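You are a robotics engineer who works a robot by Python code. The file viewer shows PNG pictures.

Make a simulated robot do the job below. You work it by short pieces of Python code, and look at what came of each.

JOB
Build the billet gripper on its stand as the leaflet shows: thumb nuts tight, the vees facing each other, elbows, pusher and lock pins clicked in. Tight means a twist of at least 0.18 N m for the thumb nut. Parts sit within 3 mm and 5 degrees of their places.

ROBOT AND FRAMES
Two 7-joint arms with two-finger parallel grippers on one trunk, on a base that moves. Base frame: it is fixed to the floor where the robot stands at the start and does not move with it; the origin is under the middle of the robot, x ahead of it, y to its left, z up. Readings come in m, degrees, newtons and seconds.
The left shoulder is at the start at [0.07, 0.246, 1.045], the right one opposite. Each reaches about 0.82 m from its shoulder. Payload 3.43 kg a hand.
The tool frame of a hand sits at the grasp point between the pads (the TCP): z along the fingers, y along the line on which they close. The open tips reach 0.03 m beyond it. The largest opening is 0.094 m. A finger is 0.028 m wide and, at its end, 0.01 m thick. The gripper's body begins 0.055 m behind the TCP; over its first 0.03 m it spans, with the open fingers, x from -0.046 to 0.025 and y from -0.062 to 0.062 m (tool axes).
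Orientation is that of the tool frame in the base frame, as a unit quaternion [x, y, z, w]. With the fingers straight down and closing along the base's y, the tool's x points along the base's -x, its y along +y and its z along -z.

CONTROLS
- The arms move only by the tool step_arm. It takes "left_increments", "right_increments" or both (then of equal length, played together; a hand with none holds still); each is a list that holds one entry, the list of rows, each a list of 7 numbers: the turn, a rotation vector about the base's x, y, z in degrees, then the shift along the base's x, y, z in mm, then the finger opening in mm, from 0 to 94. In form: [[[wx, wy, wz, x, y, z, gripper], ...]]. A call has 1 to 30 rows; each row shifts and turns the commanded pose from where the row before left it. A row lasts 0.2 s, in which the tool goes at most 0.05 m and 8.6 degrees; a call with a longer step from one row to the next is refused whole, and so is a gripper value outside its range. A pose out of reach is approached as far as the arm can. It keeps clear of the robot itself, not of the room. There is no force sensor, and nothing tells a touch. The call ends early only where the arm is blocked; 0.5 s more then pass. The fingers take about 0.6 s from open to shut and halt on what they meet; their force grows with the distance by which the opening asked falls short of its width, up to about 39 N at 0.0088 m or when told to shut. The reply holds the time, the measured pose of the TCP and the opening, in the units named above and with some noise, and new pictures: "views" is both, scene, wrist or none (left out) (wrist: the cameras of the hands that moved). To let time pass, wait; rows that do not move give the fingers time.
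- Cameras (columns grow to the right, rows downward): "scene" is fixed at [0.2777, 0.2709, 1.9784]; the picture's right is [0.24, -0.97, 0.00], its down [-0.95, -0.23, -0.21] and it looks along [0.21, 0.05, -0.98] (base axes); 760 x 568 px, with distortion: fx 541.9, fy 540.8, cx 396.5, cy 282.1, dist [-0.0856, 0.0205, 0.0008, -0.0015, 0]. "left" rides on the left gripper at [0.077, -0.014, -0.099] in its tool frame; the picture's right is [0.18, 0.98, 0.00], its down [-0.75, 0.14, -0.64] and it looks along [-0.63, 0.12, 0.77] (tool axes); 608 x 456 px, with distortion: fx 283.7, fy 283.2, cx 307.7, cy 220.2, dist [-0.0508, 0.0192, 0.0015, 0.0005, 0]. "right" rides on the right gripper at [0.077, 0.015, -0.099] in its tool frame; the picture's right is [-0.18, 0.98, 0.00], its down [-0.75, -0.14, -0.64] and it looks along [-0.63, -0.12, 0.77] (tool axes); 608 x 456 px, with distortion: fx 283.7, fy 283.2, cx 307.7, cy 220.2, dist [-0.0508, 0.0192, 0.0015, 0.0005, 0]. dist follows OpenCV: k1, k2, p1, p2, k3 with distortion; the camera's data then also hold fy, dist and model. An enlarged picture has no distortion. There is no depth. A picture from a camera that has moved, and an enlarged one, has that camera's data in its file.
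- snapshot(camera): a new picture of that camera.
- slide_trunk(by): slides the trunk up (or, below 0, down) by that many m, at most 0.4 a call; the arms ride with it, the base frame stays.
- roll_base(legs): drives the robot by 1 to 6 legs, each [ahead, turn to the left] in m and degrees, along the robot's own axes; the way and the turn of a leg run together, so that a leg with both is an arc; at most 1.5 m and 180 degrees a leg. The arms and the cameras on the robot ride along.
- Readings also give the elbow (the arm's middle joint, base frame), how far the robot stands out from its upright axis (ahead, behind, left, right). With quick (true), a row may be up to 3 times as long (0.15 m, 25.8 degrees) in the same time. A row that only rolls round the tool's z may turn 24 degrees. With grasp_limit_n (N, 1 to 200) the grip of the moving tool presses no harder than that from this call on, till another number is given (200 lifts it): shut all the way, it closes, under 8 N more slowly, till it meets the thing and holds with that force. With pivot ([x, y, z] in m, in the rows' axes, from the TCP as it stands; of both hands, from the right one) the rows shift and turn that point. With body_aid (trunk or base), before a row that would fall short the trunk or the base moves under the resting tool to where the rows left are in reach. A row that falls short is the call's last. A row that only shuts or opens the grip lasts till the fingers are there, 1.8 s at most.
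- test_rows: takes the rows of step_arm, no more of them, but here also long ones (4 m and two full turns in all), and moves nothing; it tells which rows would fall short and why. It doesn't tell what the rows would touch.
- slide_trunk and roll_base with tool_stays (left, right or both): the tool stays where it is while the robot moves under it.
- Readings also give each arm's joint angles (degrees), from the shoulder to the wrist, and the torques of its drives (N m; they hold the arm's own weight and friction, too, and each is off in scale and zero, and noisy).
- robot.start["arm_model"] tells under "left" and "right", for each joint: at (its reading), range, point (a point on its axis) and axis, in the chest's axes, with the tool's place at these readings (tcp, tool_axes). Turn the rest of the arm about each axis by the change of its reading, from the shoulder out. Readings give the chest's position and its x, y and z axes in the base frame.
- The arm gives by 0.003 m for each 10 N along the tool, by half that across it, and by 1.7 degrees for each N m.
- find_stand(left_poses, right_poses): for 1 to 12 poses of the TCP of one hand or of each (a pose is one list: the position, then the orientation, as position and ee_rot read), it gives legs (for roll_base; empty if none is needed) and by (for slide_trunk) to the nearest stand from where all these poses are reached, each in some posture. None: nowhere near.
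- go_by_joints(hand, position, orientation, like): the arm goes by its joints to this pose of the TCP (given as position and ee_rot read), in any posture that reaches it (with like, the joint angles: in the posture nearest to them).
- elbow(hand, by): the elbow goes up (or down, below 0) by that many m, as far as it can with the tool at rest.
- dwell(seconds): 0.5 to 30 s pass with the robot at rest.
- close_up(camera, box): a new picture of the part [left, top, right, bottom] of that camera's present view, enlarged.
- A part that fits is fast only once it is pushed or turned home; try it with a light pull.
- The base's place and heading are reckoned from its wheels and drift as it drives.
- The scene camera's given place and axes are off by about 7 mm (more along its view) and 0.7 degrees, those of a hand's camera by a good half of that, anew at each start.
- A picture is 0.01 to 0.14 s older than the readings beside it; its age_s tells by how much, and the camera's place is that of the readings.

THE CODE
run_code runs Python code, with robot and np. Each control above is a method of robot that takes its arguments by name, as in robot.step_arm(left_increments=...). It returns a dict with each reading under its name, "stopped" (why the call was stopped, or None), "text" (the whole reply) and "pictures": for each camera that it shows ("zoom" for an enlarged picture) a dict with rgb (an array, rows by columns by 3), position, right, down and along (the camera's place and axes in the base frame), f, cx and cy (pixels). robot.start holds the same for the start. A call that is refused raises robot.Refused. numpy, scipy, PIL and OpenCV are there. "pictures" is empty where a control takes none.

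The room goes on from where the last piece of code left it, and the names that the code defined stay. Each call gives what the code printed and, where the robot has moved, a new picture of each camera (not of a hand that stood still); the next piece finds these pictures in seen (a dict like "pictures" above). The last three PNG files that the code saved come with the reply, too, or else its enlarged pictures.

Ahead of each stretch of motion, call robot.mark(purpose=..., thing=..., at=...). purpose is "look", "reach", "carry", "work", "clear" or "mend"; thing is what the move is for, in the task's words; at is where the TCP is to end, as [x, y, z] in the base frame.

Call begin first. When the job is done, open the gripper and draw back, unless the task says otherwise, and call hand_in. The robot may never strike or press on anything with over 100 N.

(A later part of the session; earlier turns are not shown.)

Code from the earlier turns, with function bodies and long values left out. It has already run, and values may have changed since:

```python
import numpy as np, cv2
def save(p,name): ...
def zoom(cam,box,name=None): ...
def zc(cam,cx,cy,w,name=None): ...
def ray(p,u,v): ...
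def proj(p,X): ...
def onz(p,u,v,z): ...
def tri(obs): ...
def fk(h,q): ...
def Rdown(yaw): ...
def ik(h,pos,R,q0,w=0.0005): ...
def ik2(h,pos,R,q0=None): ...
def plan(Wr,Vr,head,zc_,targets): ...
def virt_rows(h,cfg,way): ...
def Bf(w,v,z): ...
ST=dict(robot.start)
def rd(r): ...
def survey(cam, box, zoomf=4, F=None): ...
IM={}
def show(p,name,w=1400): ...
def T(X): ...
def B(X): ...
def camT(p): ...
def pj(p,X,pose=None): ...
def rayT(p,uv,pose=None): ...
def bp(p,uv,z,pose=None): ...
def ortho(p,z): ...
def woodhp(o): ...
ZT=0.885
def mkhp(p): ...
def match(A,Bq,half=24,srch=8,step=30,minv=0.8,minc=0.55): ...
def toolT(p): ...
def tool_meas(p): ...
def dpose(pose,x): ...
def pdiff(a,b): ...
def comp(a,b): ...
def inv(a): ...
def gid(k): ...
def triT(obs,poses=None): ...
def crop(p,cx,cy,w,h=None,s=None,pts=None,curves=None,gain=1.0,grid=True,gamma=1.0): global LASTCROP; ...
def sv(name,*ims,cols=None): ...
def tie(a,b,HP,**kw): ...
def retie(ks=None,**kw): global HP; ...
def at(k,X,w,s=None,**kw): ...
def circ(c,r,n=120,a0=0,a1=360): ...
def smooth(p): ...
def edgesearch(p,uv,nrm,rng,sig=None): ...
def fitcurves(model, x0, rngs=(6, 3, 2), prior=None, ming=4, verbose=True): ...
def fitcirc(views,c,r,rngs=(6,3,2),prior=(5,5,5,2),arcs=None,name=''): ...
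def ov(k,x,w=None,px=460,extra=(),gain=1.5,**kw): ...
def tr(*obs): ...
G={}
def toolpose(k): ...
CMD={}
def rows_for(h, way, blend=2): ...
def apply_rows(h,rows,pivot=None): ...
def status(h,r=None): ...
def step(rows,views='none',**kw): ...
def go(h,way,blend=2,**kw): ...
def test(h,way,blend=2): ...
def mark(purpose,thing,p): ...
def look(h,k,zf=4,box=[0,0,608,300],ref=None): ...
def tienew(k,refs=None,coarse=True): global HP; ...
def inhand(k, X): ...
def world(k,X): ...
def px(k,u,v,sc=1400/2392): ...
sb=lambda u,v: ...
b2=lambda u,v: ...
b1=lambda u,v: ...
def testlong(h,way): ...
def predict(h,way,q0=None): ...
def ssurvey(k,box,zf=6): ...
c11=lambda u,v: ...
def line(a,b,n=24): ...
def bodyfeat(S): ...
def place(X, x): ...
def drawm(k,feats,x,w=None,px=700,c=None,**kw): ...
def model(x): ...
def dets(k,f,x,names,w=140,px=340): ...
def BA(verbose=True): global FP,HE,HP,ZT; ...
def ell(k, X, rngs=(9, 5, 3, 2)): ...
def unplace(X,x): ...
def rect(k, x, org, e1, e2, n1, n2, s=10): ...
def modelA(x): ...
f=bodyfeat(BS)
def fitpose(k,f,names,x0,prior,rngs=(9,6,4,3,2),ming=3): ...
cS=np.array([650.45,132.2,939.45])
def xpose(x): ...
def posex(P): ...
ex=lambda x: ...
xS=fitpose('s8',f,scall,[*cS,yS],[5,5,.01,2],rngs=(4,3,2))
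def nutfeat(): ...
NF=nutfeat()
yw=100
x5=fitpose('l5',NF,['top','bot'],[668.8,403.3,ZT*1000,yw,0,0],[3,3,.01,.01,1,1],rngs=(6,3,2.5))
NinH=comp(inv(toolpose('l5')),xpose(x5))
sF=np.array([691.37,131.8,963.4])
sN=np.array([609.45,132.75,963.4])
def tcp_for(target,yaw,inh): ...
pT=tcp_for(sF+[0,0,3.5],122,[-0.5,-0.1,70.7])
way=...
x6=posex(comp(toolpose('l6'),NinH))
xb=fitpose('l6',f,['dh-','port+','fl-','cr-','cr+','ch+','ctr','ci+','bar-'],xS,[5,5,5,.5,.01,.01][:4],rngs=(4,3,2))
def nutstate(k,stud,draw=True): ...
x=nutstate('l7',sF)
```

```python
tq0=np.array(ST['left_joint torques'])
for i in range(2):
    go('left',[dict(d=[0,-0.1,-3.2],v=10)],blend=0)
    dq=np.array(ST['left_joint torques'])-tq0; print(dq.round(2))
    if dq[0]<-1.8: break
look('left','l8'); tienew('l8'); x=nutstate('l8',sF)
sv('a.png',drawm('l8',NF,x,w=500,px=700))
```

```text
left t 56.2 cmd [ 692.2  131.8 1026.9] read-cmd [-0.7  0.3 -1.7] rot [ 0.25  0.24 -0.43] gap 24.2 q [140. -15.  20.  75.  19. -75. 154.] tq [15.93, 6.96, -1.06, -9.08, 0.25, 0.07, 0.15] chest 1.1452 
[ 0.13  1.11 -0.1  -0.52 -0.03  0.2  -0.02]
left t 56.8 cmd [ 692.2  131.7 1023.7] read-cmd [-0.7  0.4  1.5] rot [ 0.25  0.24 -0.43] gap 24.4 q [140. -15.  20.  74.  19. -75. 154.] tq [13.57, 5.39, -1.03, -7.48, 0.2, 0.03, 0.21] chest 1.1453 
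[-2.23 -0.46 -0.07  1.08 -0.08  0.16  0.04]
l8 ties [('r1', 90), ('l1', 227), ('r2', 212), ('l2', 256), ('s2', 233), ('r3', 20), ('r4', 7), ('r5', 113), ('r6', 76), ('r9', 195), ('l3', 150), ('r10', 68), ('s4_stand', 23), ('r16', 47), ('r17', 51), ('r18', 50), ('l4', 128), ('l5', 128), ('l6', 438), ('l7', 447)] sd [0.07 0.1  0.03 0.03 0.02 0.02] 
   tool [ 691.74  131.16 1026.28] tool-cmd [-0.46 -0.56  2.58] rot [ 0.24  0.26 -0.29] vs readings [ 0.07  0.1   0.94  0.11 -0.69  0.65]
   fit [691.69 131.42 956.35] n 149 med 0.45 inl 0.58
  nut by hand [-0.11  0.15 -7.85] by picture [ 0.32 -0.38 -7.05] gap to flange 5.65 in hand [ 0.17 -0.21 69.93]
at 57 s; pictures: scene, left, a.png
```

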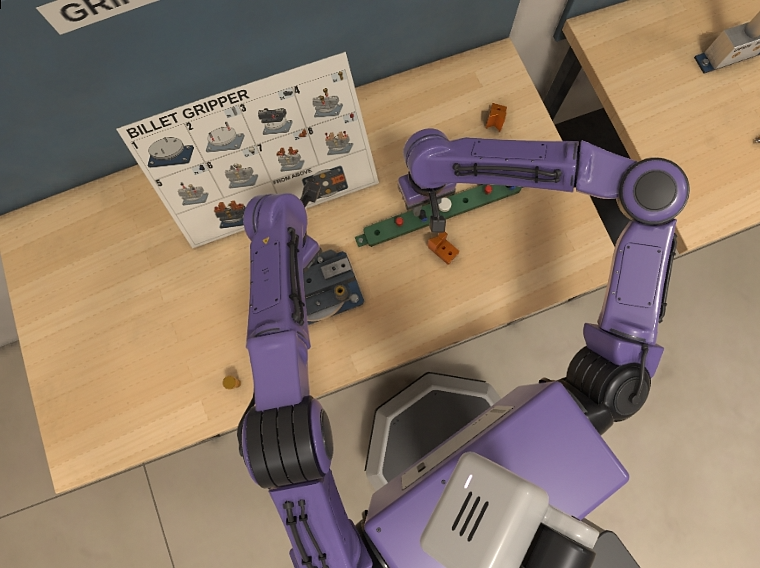

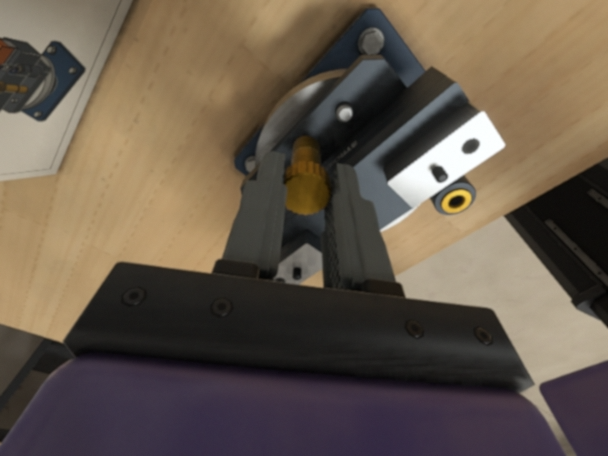

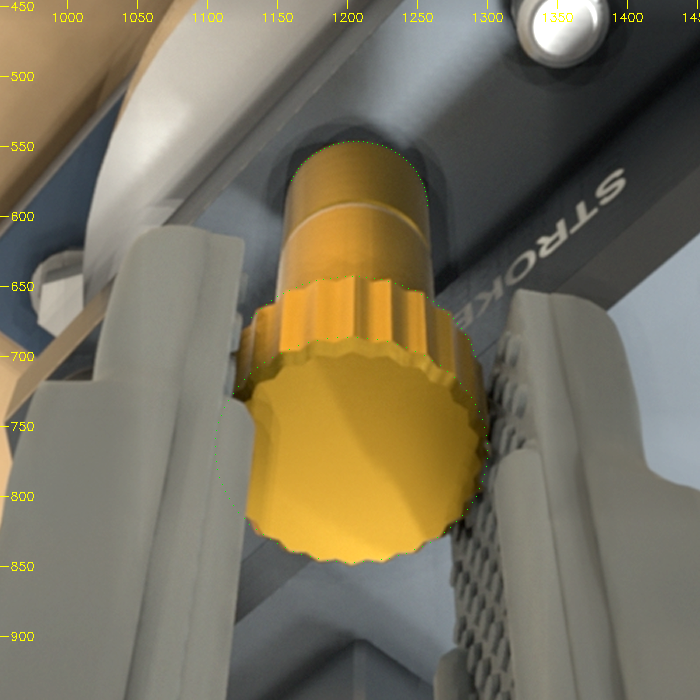

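```python
def rollrows(deg,g,dz=0.0,mx=22.0):
    n=int(np.ceil(abs(deg)/mx))+1; w=np.ones(n); w[0]=w[-1]=0.5; w/=w.sum()
    return [[0,0,float(deg*k),0,0,float(dz*k),g] for k in w]
rows=rollrows(-318,0)
print(robot.test_rows(left_increments=[rows])['text'])
mark('work','first thumb nut',CMD['left']['p'])
step({'left':rows})
look('left','l9'); tienew('l9'); x=nutstate('l9',sF)
sv('a.png',drawm('l9',NF,x,w=500,px=700))
```

```text
every row is in reach
left t 60.6 cmd [ 692.2  131.7 1023.7] read-cmd [0.1 0.7 2.1] rot [0.3  0.11 0.  ] gap 24.4 q [ 100.   16.   87.   75.  -43. -113. -114.] tq [18.13, 2.65, 7.35, -3.32, -0.61, -0.24, 0.09] chest 1.1456 
l9 ties [('r1', 140), ('l1', 241), ('r2', 213), ('l2', 265), ('s2', 419), ('r3', 34), ('r4', 33), ('r5', 98), ('r6', 78), ('r9', 180), ('l3', 105), ('r10', 118), ('s4_stand', 24), ('r16', 7), ('r17', 7), ('r18', 8), ('l4', 92), ('r19', 13), ('l5', 113), ('l6', 141), ('l7', 133), ('l8', 133)] sd [0.05 0.09 0.04 0.02 0.03 0.02] 
   tool [ 692.01  131.56 1025.48] tool-cmd [-0.19 -0.17  1.78] rot [ 0.16  0.05 -0.03] vs readings [-1.51 -0.75  0.77 -0.32 -0.77 -0.34]
   fit [691.7  131.77 955.12] n 155 med 0.58 inl 0.58
  nut by hand [ 0.11  0.21 -8.66] by picture [ 0.33 -0.03 -8.28] gap to flange 4.42 in hand [-0.24  0.06 70.36]
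at 61 s; pictures: scene, left, a.png
```

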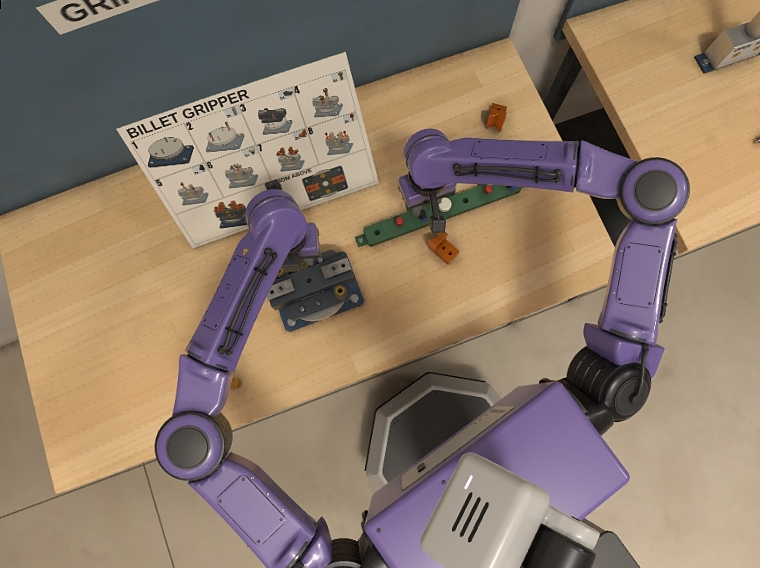

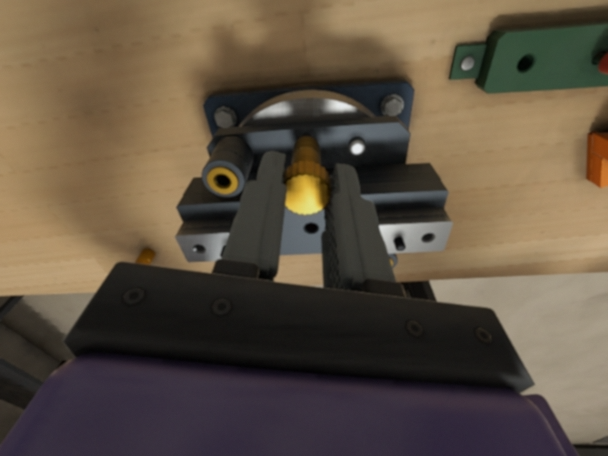

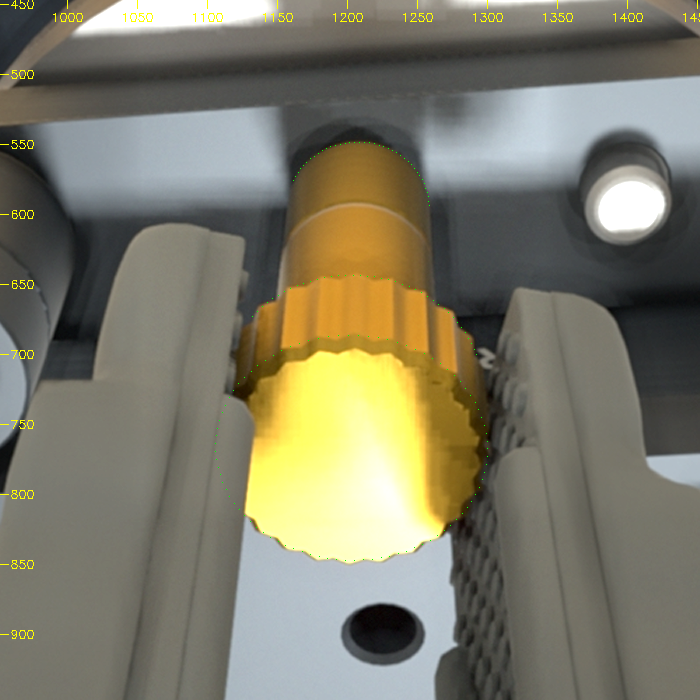

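```python
def stroke(back,fwd,dzb=0.0,dxy=(0,0),lim=24):
    step({'left':[[0,0,0,0,0,0,33]]},grasp_limit_n=lim)
    rows=rollrows(back,33,dzb)
    if any(dxy):
        b=B(np.array([*dxy,0.]))/len(rows)
        for r_ in rows: r_[3]+=float(b[0]); r_[4]+=float(b[1])
    r=step({'left':rows})
    if r['stopped']: return r
    step({'left':[[0,0,0,0,0,0,0]]},grasp_limit_n=lim)
    if fwd: return step({'left':rollrows(-fwd,0,0)})
print(robot.test_rows(left_increments=[rollrows(322,33)])['text'])
print(robot.test_rows(left_increments=[[[0,0,161,0,0,0,33]]*2+[[0,0,-90,0,0,0,33]]*4])['text'])
stroke(322,360)
look('left','l10'); tienew('l10',refs=['s2','l1','l2','l9','l6','r9']); x=nutstate('l10',sF)
sv('a.png',drawm('l10',NF,x,w=500,px=700))
```

```text
every row is in reach
every row is in reach
left t 61.4 cmd [ 692.2  131.7 1023.7] read-cmd [0.3 0.3 1.2] rot [ 0.26  0.01 -0.11] gap 33.0 q [ 100.   16.   87.   75.  -43. -113. -114.] tq [18.28, 1.13, 6.91, -2.45, 0.3, -0.06, 0.19] chest 1.1456 
left t 65.2 cmd [ 692.2  131.7 1023.7] read-cmd [0.2 0.1 1.7] rot [0.16 0.   0.12] gap 33.0 q [140. -16.  19.  75.  20. -74. 158.] tq [15.12, 6.73, -0.71, -8.31, 0.34, -0.11, 0.2] chest 1.145 
left t 66.0 cmd [ 692.2  131.7 1023.7] read-cmd [-0.7 -0.7  1.6] rot [-0.    0.    0.12] gap 24.5 q [140. -15.  19.  75.  20. -75. 158.] tq [15.4, 7.19, -1.68, -8.54, 0.0, -0.15, 0.13] chest 1.145 
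left t 70.2 cmd [ 692.2  131.7 1023.7] read-cmd [0.3 0.1 0. ] rot [ 0.16 -0.16  0.12] gap 24.4 q [  96.   16.   93.   75.  -46. -119. -148.] tq [17.96, 2.31, 7.25, -2.18, -0.14, -0.72, 0.08] chest 1.1444 
l10 ties [('s2', 232), ('l1', 208), ('l2', 248), ('l9', 156), ('l6', 390), ('r9', 199)] sd [0.12 0.18 0.06 0.05 0.04 0.04] 
   tool [ 691.82  131.08 1024.1 ] tool-cmd [-0.38 -0.64  0.4 ] rot [ 0.12 -0.1   0.07] vs readings [-1.28  0.82  0.87 -0.44 -0.95 -0.14]
   fit [691.61 131.58 954.22] n 149 med 0.51 inl 0.58
  nut by hand [  0.37  -0.09 -10.04] by picture [ 0.24 -0.22 -9.18] gap to flange 3.52 in hand [-0.49  0.07 69.88]
at 70 s; pictures: scene, left, a.png
```

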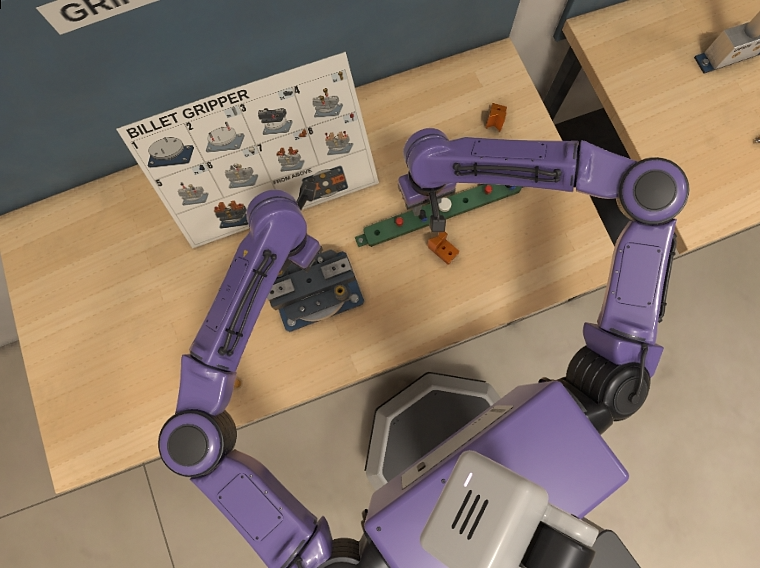

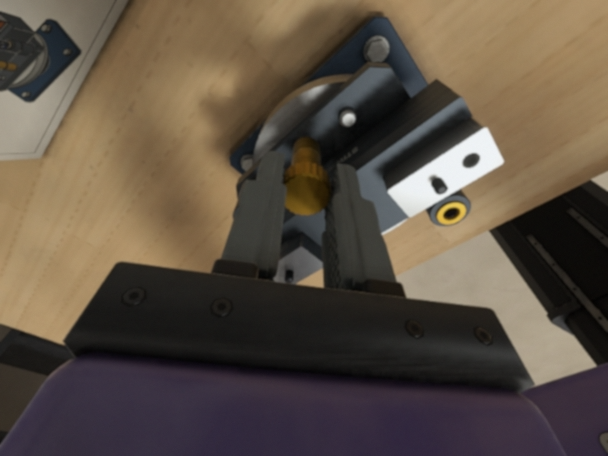

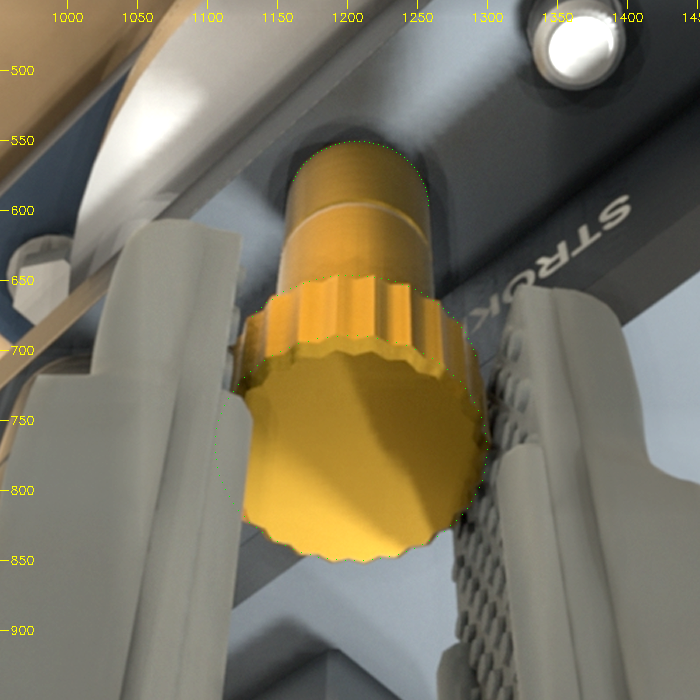

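```python
def stroke(back,fwd,dzb=0.0,lim=24):
    step({'left':[[0,0,0,0,0,0,33]]},grasp_limit_n=lim)
    r=step({'left':rollrows(back,33,dzb)})
    if r['stopped']: return r
    r=step({'left':[[0,0,0,0,0,0,0]]},grasp_limit_n=lim)
    if fwd: r=step({'left':rollrows(-fwd,0,0)})
    return r
print(robot.test_rows(left_increments=[rollrows(360,33,-1)])['text'])
r=stroke(360,360,-1.0)
if not r['stopped'] and ST['left_joint torques'][6]>0.0 and ST['left_joint torques'][6]<0.3: r=stroke(360,360,-1.0)
look('left','l11'); tienew('l11',refs=['s2','l1','l2','l9','l6','r9']); x=nutstate('l11',sF)
sv('a.png',drawm('l11',NF,x,w=500,px=700))
```

```text
every row is in reach
left t 71.3 cmd [ 692.2  131.7 1023.7] read-cmd [-0.9 -0.1 -0.3] rot [ 0.16 -0.16  0.  ] gap 32.6 q [  96.   16.   93.   75.  -46. -119. -149.] tq [18.27, 1.59, 6.97, -1.0, 0.26, 0.05, 0.18] chest 1.1446 
left t 75.5 cmd [ 692.2  131.7 1022.7] read-cmd [-0.6 -0.3 -0.4] rot [0.16 0.   0.12] gap 32.6 q [140. -15.  20.  75.  19. -74. 158.] tq [15.14, 6.42, -0.8, -8.22, 0.34, -0.12, 0.17] chest 1.145 
left t 76.6 cmd [ 692.2  131.7 1022.7] read-cmd [-0.8 -0.7 -0.5] rot [0.16 0.16 0.12] gap 24.2 q [140. -15.  20.  75.  19. -74. 158.] tq [15.38, 7.08, -1.64, -8.51, -0.02, 0.01, 0.09] chest 1.145 
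left t 80.7 cmd [ 692.2  131.7 1022.7] read-cmd [-0.9 -1.  -1.9] rot [ 0.08  0.08 -0.11] gap 24.2 q [  95.   16.   94.   75.  -47. -119. -148.] tq [19.51, 2.6, 8.19, -2.52, -0.56, -0.72, 0.1] chest 1.1468 
left t 81.5 cmd [ 692.2  131.7 1022.7] read-cmd [0.5 0.6 0.2] rot [ 0.08  0.08 -0.22] gap 32.7 q [  95.   16.   94.   75.  -47. -119. -149.] tq [18.44, 0.77, 6.9, -0.91, 0.3, 0.0, 0.2] chest 1.1468 
left t 85.6 cmd [ 692.2  131.7 1021.7] read-cmd [ 0.9  0.7 -1.3] rot [-0.16  0.16  0.12] gap 32.7 q [140. -15.  19.  75.  20. -74. 158.] tq [16.11, 5.75, -0.92, -8.07, 0.31, 0.0, 0.18] chest 1.1456 
left t 86.5 cmd [ 692.2  131.7 1021.7] read-cmd [-0.1  0.2 -1.6] rot [-0.08  0.24  0.  ] gap 24.8 q [140. -15.  19.  75.  20. -74. 158.] tq [16.08, 6.23, -0.98, -8.17, 0.17, 0.19, 0.14] chest 1.1456 
left t 90.7 cmd [ 692.2  131.7 1021.7] read-cmd [-0.3 -0.4 -1.4] rot [0.16 0.   0.  ] gap 24.6 q [  94.   16.   94.   75.  -47. -119. -149.] tq [20.19, 2.58, 8.62, -2.81, -0.78, -0.45, 0.09] chest 1.1469 
l11 ties [('s2', 231), ('l1', 199), ('l2', 243), ('l9', 155), ('l6', 377), ('r9', 194)] sd [0.11 0.17 0.06 0.05 0.04 0.04] 
   tool [ 691.67  131.35 1020.21] tool-cmd [-0.53 -0.38 -1.49] rot [ 0.14  0.03 -0.03] vs readings [ 0.07  0.23 -0.02 -0.8  -0.32 -0.31]
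   fit [691.47 131.61 952.02] n 149 med 0.53 inl 0.58
  nut by hand [  0.06   0.2  -13.93] by picture [  0.1   -0.19 -11.38] gap to flange 1.32 in hand [-0.18  0.08 68.19]
at 91 s; pictures: scene, left, a.png
```

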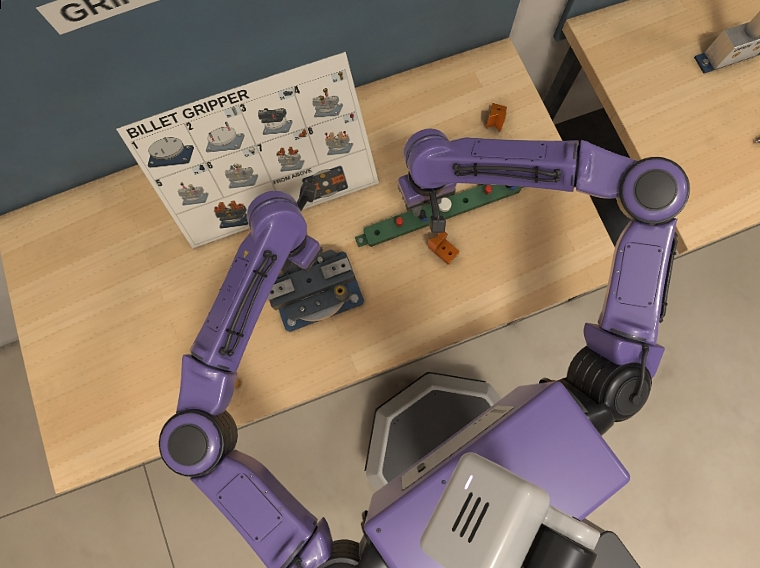

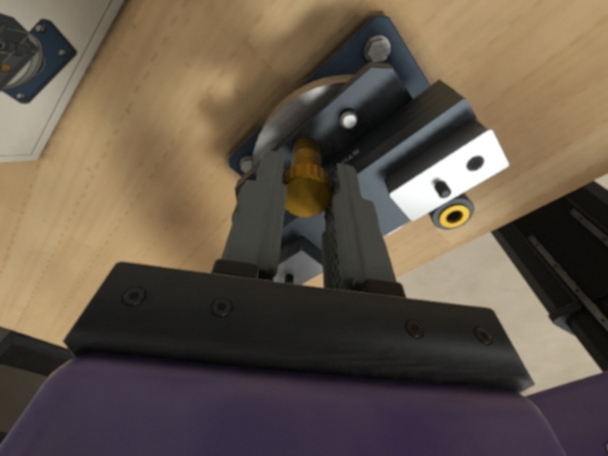

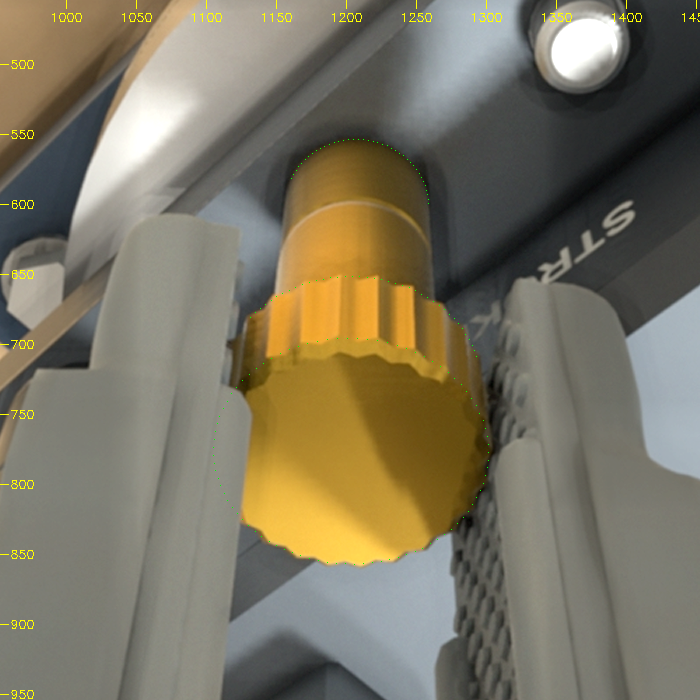

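```python
def turn_until(steps,thr=-0.06):
    tot=0
    for s_ in steps:
        n=int(np.ceil(s_/22)); r=step({'left':[[0,0,-s_/n,0,0,0,0]]*n}); tot+=s_
        if r['stopped'] or ST['left_joint torques'][6]<thr: break
    print('turned',tot); return tot
r=stroke(360,0,-0.5)
tot=turn_until([160,66,66,68])
look('left','l12'); tienew('l12',refs=['s2','l1','l2','l9','l6','r9']); x=nutstate('l12',sF)
sv('a.png',drawm('l12',NF,x,w=500,px=700))
```

```text
left t 91.5 cmd [ 692.2  131.7 1021.7] read-cmd [ 0.4 -0.8 -0.8] rot [ 0.16  0.   -0.22] gap 32.3 q [  95.   16.   94.   75.  -47. -119. -149.] tq [18.38, 1.28, 6.86, -0.86, 0.29, 0.03, 0.18] chest 1.1469 
left t 95.8 cmd [ 692.2  131.7 1021.2] read-cmd [-0.8 -0.9 -1.1] rot [-0.    0.    0.25] gap 32.3 q [140. -15.  19.  75.  19. -73. 158.] tq [15.19, 5.79, -0.97, -8.21, 0.34, -0.1, 0.18] chest 1.1465 
left t 96.6 cmd [ 692.2  131.7 1021.2] read-cmd [-0.6 -0.8 -0.8] rot [-0.    0.    0.25] gap 24.7 q [140. -15.  19.  75.  19. -73. 158.] tq [14.95, 6.5, -0.9, -7.17, 0.3, -0.38, 0.12] chest 1.1466 
left t 99.2 cmd [ 692.2  131.7 1021.2] read-cmd [ 0.3 -0.2  0.6] rot [0.   0.   0.16] gap 24.0 q [124.   8.  52.  75. -22. -86.  26.] tq [17.07, 4.36, 3.82, -6.61, -0.25, -0.45, -0.05] chest 1.1457 
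left t 100.5 cmd [ 692.2  131.7 1021.2] read-cmd [-0.5 -0.4 -0.3] rot [-0.04  0.11  0.51] gap 24.2 q [115.  13.  66.  75. -33. -96. -30.] tq [16.84, 2.57, 6.5, -4.13, 0.09, -0.29, -0.23] chest 1.1455 
turned 226
l12 ties [('s2', 191), ('l1', 56), ('l2', 66), ('l9', 51), ('l6', 108), ('r9', 14)] sd [0.19 0.22 0.12 0.08 0.05 0.04] 
   tool [ 691.5   132.39 1021.51] tool-cmd [-0.7   0.66  0.31] rot [-0.06  0.09  0.58] vs readings [ 0.24 -0.05  1.42 -0.47  0.25 -0.31]
   fit [691.37 131.7  951.72] n 149 med 0.55 inl 0.6
  nut by hand [ -0.19   0.03 -12.63] by picture [  0.    -0.1  -11.68] gap to flange 1.02 in hand [-0.6   0.08 69.78]
at 100 s; pictures: scene, left, a.png
```

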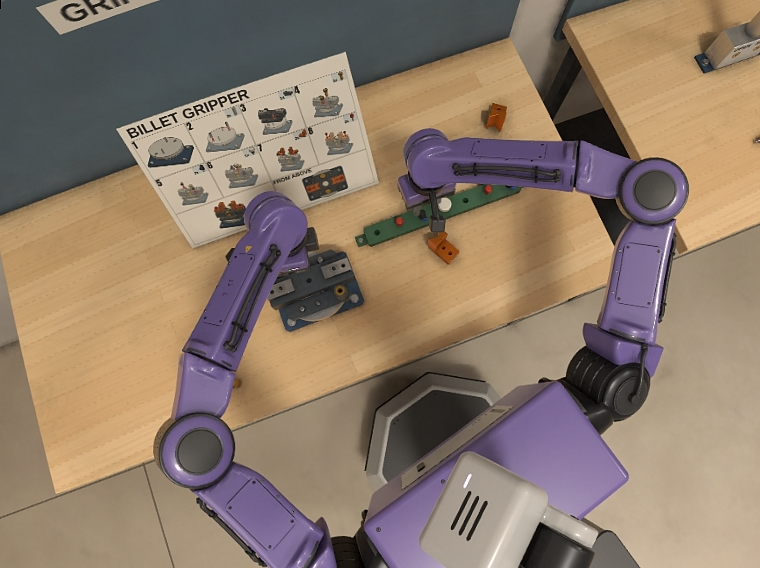

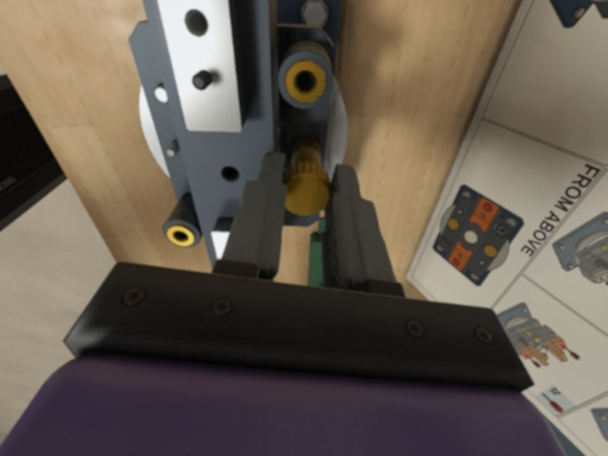

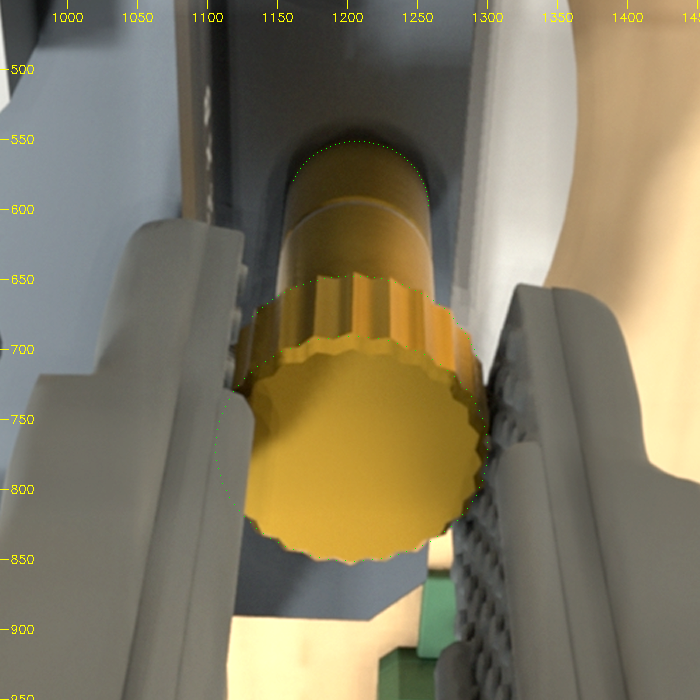

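```python
mark('clear','first thumb nut',CMD['left']['p']+[0,0,40])
step({'left':[[0,0,0,0,0,0,36]]},grasp_limit_n=24)
nB=G['nB'][:3].copy(); print(nB)
way=[dict(d=[0,0,38],v=110,yaw=-94),dict(p=[540,335,1030],yaw=-8,v=150,w=41,g=42),dict(p=[533.2,346.3,985],yaw=5,v=100,w=41),dict(p=[533.2,346.3,950],v=60,g=38)]
test('left',way)
mark('reach','second thumb nut',[532.8,346.05,950.5])
go('left',way)
look('left','l13'); tienew('l13')
G['nB']=fitcirc(['l3','l4','s0_n2','l13'],G['nB'][:3],12.61,rngs=(5,3,2.5),prior=(5,5,5,.01),name='nB'); print(inhand('l13',G['nB'][:3]))
sv('a.png',ov('l13',G['nB'],450,extra=ex(G['nB']),px=700))
```

```text
left t 101.0 cmd [ 692.2  131.7 1021.2] read-cmd [-0.2 -0.6 -0.5] rot [ 0.06  0.15 -0.06] gap 36.2 q [114.  13.  66.  75. -33. -96. -30.] tq [16.98, 2.37, 6.37, -4.6, 0.24, -0.15, 0.12] chest 1.1461 
[532.7722 346.0518 931.3531]
20 every row is in reach
left t 105.5 cmd [533.2 346.3 950. ] read-cmd [ 0.1  0.1 -1.4] rot [-0.11  0.03  0.22] gap 39.0 q [143.  50.  26. 117. -47. -73.  55.] tq [11.32, -3.41, 6.03, -3.58, 0.22, -0.07, 0.2] chest 1.1455 
l13 ties [('l1', 155), ('r2', 46), ('l2', 157), ('s2', 168), ('r9', 41), ('l3', 96), ('r10', 37), ('s4_stand', 10), ('r16', 48), ('r17', 43), ('r18', 35), ('l4', 60), ('l5', 67), ('l9', 84)] sd [0.1  0.17 0.07 0.03 0.03 0.03] 
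   tool [531.96 345.65 949.61] tool-cmd [-1.24 -0.65 -0.39] rot [-0.12 -0.08  0.11] vs readings [-0.64 -0.76 -0.88 -1.14 -0.13  0.2 ]
nB   fit [532.75 345.99 931.39  12.61] n 211 med 0.63 inl 0.55
[-0.7982  0.3058 18.2223]
at 105 s; pictures: scene, left, a.png
```

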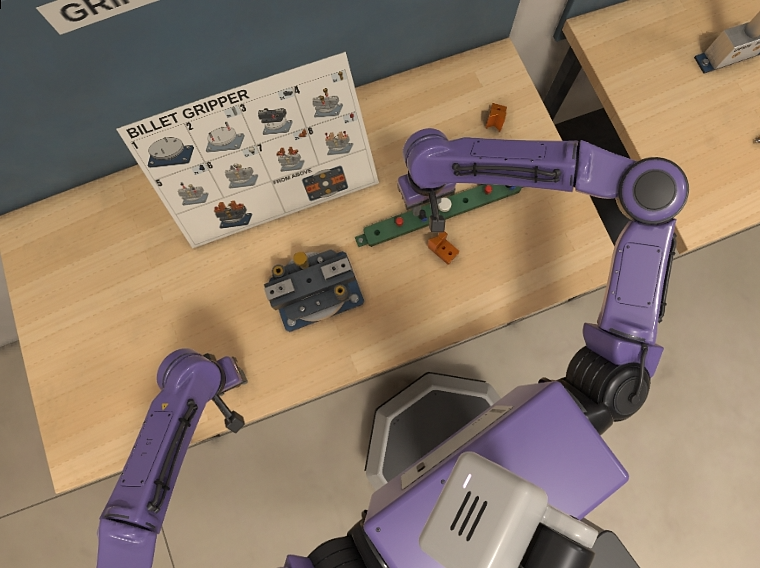

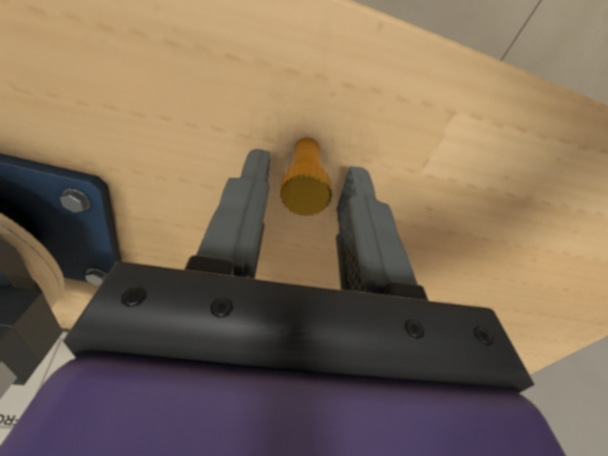

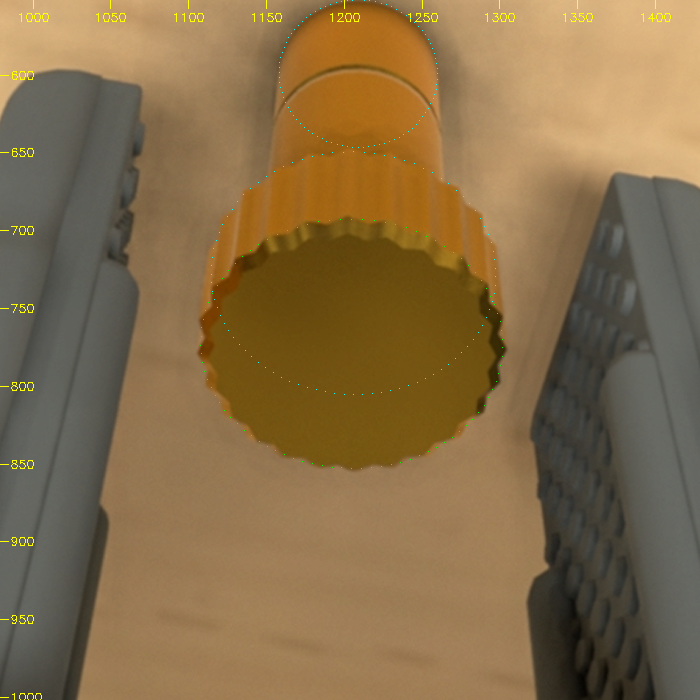

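```python
step({'left':[[0,0,0,0,0,0,0]]},grasp_limit_n=24)
look('left','l14'); tienew('l14',refs=['s2','l1','l2','l13','l3','l9'])
x5=fitpose('l14',NF,['top','bot'],[532.75,346,ZT*1000,5,0,0],[3,3,.01,.01,1,1],rngs=(6,3,2.5)); ih=inhand('l14',x5[:3]); print(ih,inhand('l14',place([0,0,52],x5)))
NinH=comp(inv(toolpose('l14')),xpose(x5))
for yw2 in (110,118,125):
    testlong('left',[dict(d=[0,0,100]),dict(p=[609.5,132.7,1055],yaw=yw2),dict(p=[609.5,132.7,1025]),dict(turn=-120),dict(turn=-120),dict(turn=-120),dict(turn=120),dict(turn=120),dict(turn=120)])
```

```text
left t 106.3 cmd [533.2 346.3 950. ] read-cmd [ 0.1  0.1 -1.5] rot [-0.14 -0.08  0.22] gap 24.2 q [143.  50.  26. 117. -48. -73.  55.] tq [11.25, -3.73, 5.76, -3.94, 0.33, -0.05, 0.13] chest 1.1455 
l14 ties [('s2', 181), ('l1', 166), ('l2', 168), ('l13', 265), ('l3', 90), ('l9', 90)] sd [0.1  0.2  0.09 0.03 0.04 0.04] 
   tool [532.14 345.65 949.46] tool-cmd [-1.06 -0.65 -0.54] rot [-0.11 -0.12  0.1 ] vs readings [-0.38 -0.38 -1.05 -1.05 -0.09  0.14]
   fit [532.73 345.98 879.48   5.     0.28   0.26] n 122 med 0.4 inl 0.63
[-0.4838  0.4257 69.9781] [-0.7944  0.036  17.9805]
every row is in reach
every row is in reach
every row is in reach
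at 106 s; pictures: scene, left, 679_zoom.png, 680_zoom.png, 681_zoom.png
```

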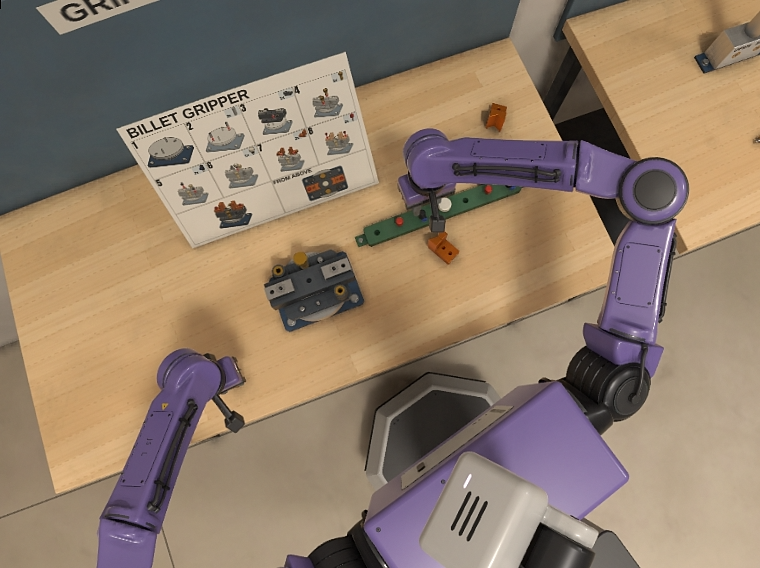

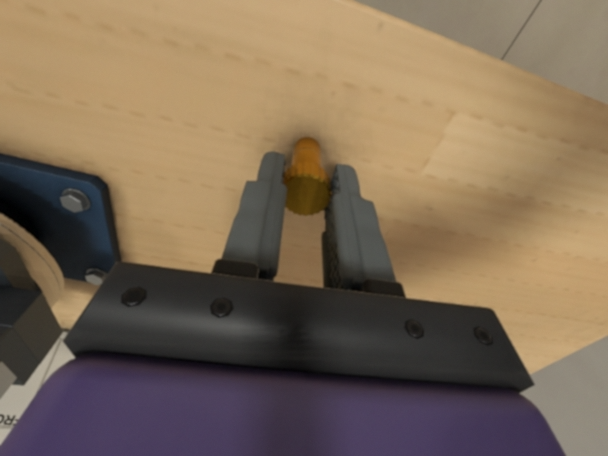

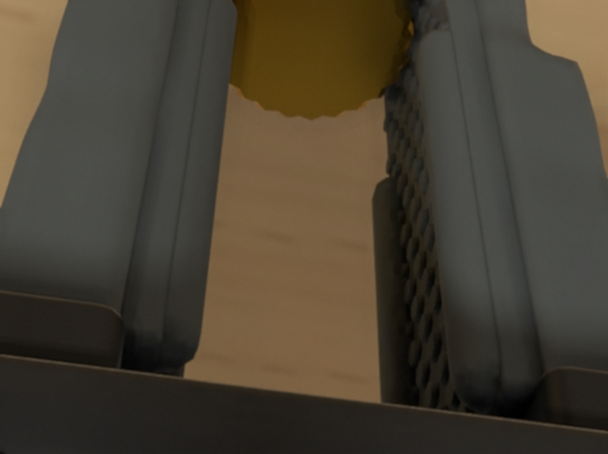

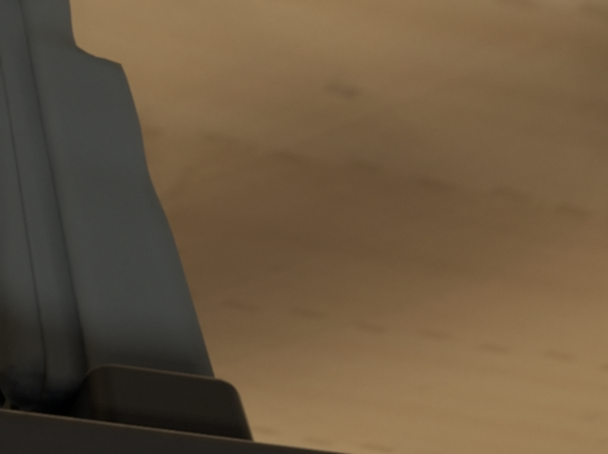

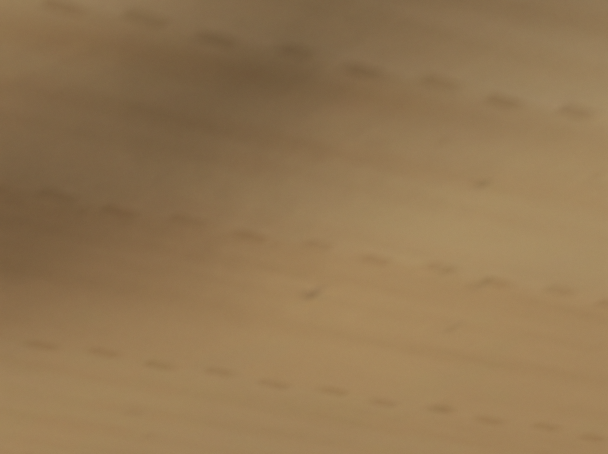

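```python
pT=tcp_for(sN+[0,0,3.5],120,ih)+[0.6,0.6,0]; print(pT)
way=[dict(d=[0,0,30],v=80,yaw=14,w=41),dict(p=[565,260,1056],yaw=58,v=150,w=41),dict(p=[pT[0]-3,pT[1]+8,1060],yaw=107,v=140,w=41),dict(p=[pT[0],pT[1],1050],yaw=116,v=60,w=41),dict(p=pT,yaw=120,v=40)]
test('left',way)
mark('carry','second thumb nut',pT-[0,0,12])
go('left',way)
look('left','l15'); tienew('l15')
x6=posex(comp(toolpose('l15'),NinH)); print(x6[:3]-sN)
xx=fitpose('l15',NF,['top','bot'],x6,[3,3,.01,.01,1,1],rngs=(4,3,2.5)); print(xx[:3]-sN)
sv('a.png',drawm('l15',NF,x6,w=500,px=700),drawm('l15',f,xS,px=900))
```

```text
[ 610.6606  133.1439 1036.8781]
18 every row is in reach
left t 110.5 cmd [ 610.7  133.1 1036.9] read-cmd [-0.8  0.4 -1.1] rot [ 0.32 -0.01 -0.07] gap 24.1 q [153.  -4.  29.  98.   7. -66. 158.] tq [13.69, 6.25, 0.47, -7.68, 0.22, 0.05, 0.1] chest 1.1453 
l15 ties [('r1', 78), ('l1', 178), ('r2', 152), ('l2', 236), ('s2', 219), ('r5', 62), ('r6', 48), ('r9', 152), ('l3', 125), ('r10', 56), ('s4_stand', 15), ('r16', 41), ('r17', 41), ('r18', 38), ('l4', 101), ('l5', 117), ('l6', 258), ('l7', 243), ('l8', 231), ('l9', 118), ('l10', 264), ('l11', 257), ('l12', 82), ('l13', 26), ('l14', 15)] sd [0.05 0.1  0.03 0.03 0.02 0.01] 
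   tool [ 610.04  133.1  1037.2 ] tool-cmd [-0.62 -0.04  0.33] rot [ 0.15  0.11 -0.12] vs readings [-1.31  1.31 -0.   -0.04 -0.5   0.15]
[-0.1515  0.7355  3.8271]
   fit [609.39 133.55 967.23 119.78  -0.2   -0.1 ] n 116 med 0.4 inl 0.67
[-0.057   0.7977  3.8274]
at 110 s; pictures: scene, left, a.png
```

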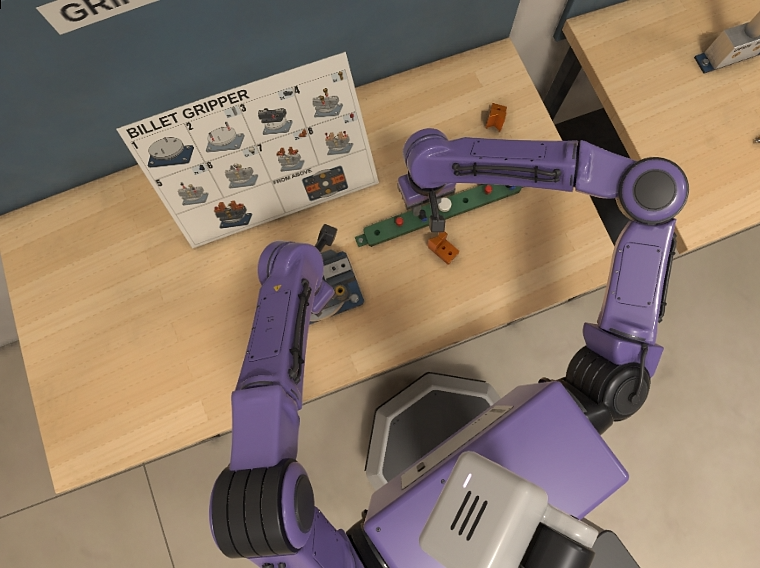

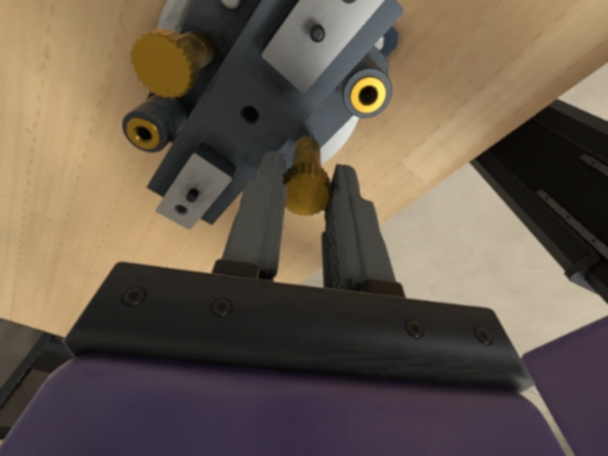

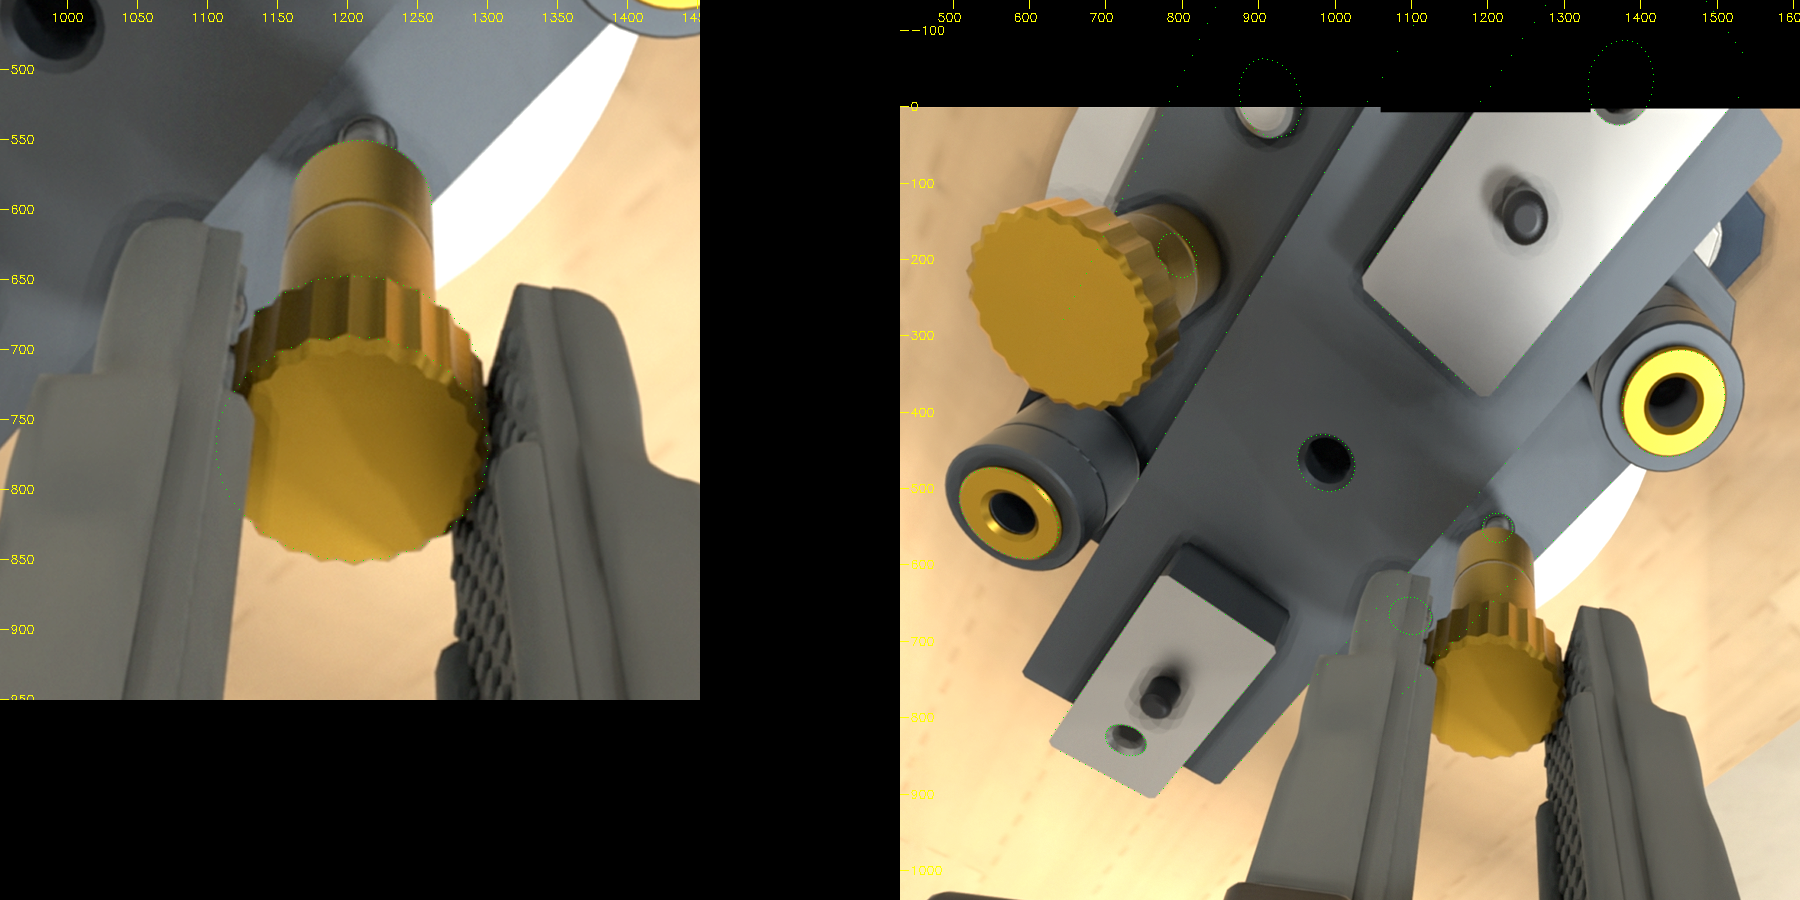

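```python
go('left',[dict(d=[0.1,-0.75,-2.8],v=14),dict(d=[0,0,-10.6],v=16)],blend=1)
look('left','l16'); tienew('l16',refs=['s2','l1','l2','l15','l6','r9']); x=nutstate('l16',sN)
sv('a.png',drawm('l16',NF,x,w=500,px=700))
```

```text
left t 111.9 cmd [ 610.8  132.4 1023.5] read-cmd [-0.1 -0.3  0.9] rot [ 0.25  0.07 -0.18] gap 24.1 q [152.  -5.  28.  99.   6. -64. 158.] tq [12.85, 5.44, -0.23, -8.34, 0.03, 0.28, 0.13] chest 1.1459 
l16 ties [('s2', 187), ('l1', 140), ('l2', 186), ('l15', 355), ('l6', 229), ('r9', 126)] sd [0.08 0.19 0.06 0.07 0.03 0.02] 
   tool [ 609.8   132.18 1025.43] tool-cmd [-0.96 -0.22  1.95] rot [ 0.15  0.17 -0.19] vs readings [-1.53  1.89 -0.32 -0.74 -0.46  0.14]
   fit [609.9  132.28 956.69] n 141 med 0.58 inl 0.54
  nut by hand [-0.46 -0.18 -7.94] by picture [ 0.45 -0.47 -6.71] gap to flange 5.99 in hand [ 0.22 -0.22 68.74]
at 112 s; pictures: scene, left, a.png
```

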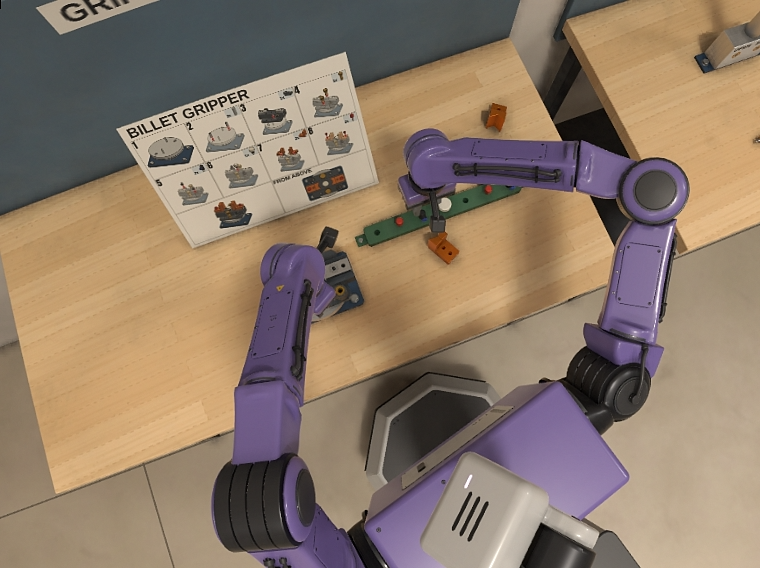

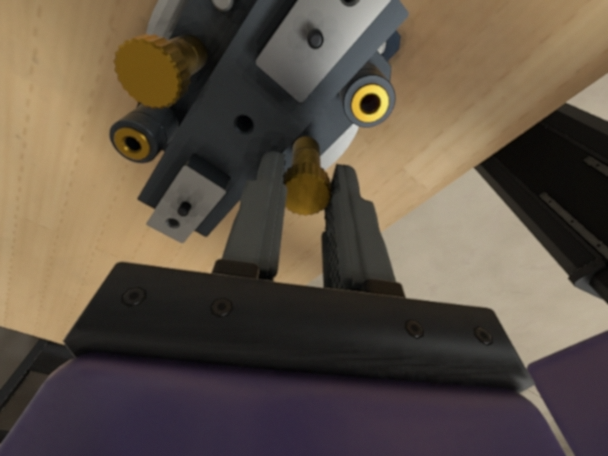

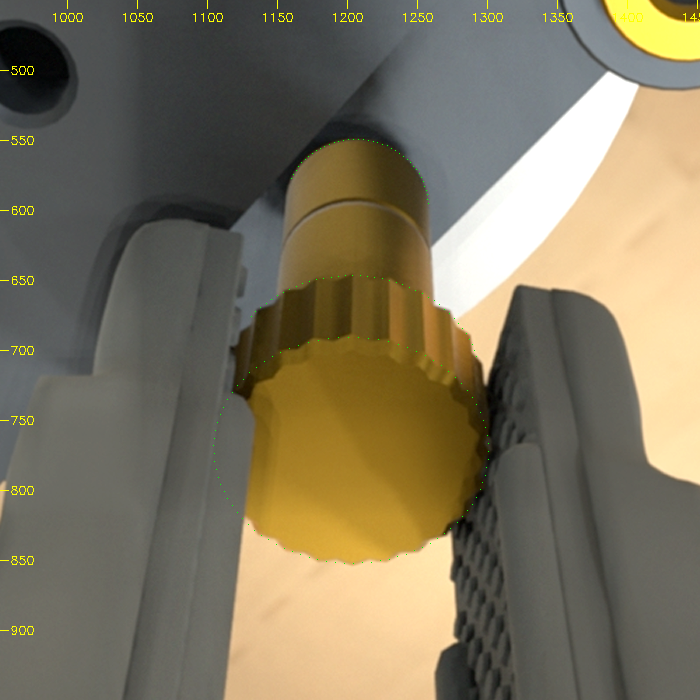

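```python
mark('work','second thumb nut',CMD['left']['p']-[0,0,3])
rows=rollrows(-350,0); print(robot.test_rows(left_increments=[rows])['text'])
step({'left':rows})
look('left','l17'); tienew('l17',refs=['s2','l1','l2','l15','l6','r9','l9']); x=nutstate('l17',sN)
sv('a.png',drawm('l17',NF,x,w=500,px=700))
```

```text
every row is in reach
left t 116.0 cmd [ 610.8  132.4 1023.5] read-cmd [-0.1 -0.2  1. ] rot [ 0.15  0.17 -0.04] gap 24.0 q [  92.   27.   98.   99.  -44. -123. -129.] tq [16.57, 1.2, 8.85, -2.23, -0.35, -0.32, 0.09] chest 1.1456 
l17 ties [('s2', 208), ('l1', 173), ('l2', 194), ('l15', 247), ('l6', 160), ('r9', 96), ('l9', 114)] sd [0.07 0.2  0.06 0.07 0.03 0.02] 
   tool [ 609.96  132.13 1024.66] tool-cmd [-0.8  -0.26  1.18] rot [ 0.16  0.15 -0.  ] vs readings [ 0.12  0.33  0.99 -0.78  0.14 -0.36]
   fit [610.06 132.24 955.79] n 127 med 0.71 inl 0.49
  nut by hand [-0.31 -0.32 -8.72] by picture [ 0.61 -0.51 -7.61] gap to flange 5.09 in hand [ 0.25 -0.16 68.86]
at 116 s; pictures: scene, left, a.png
```

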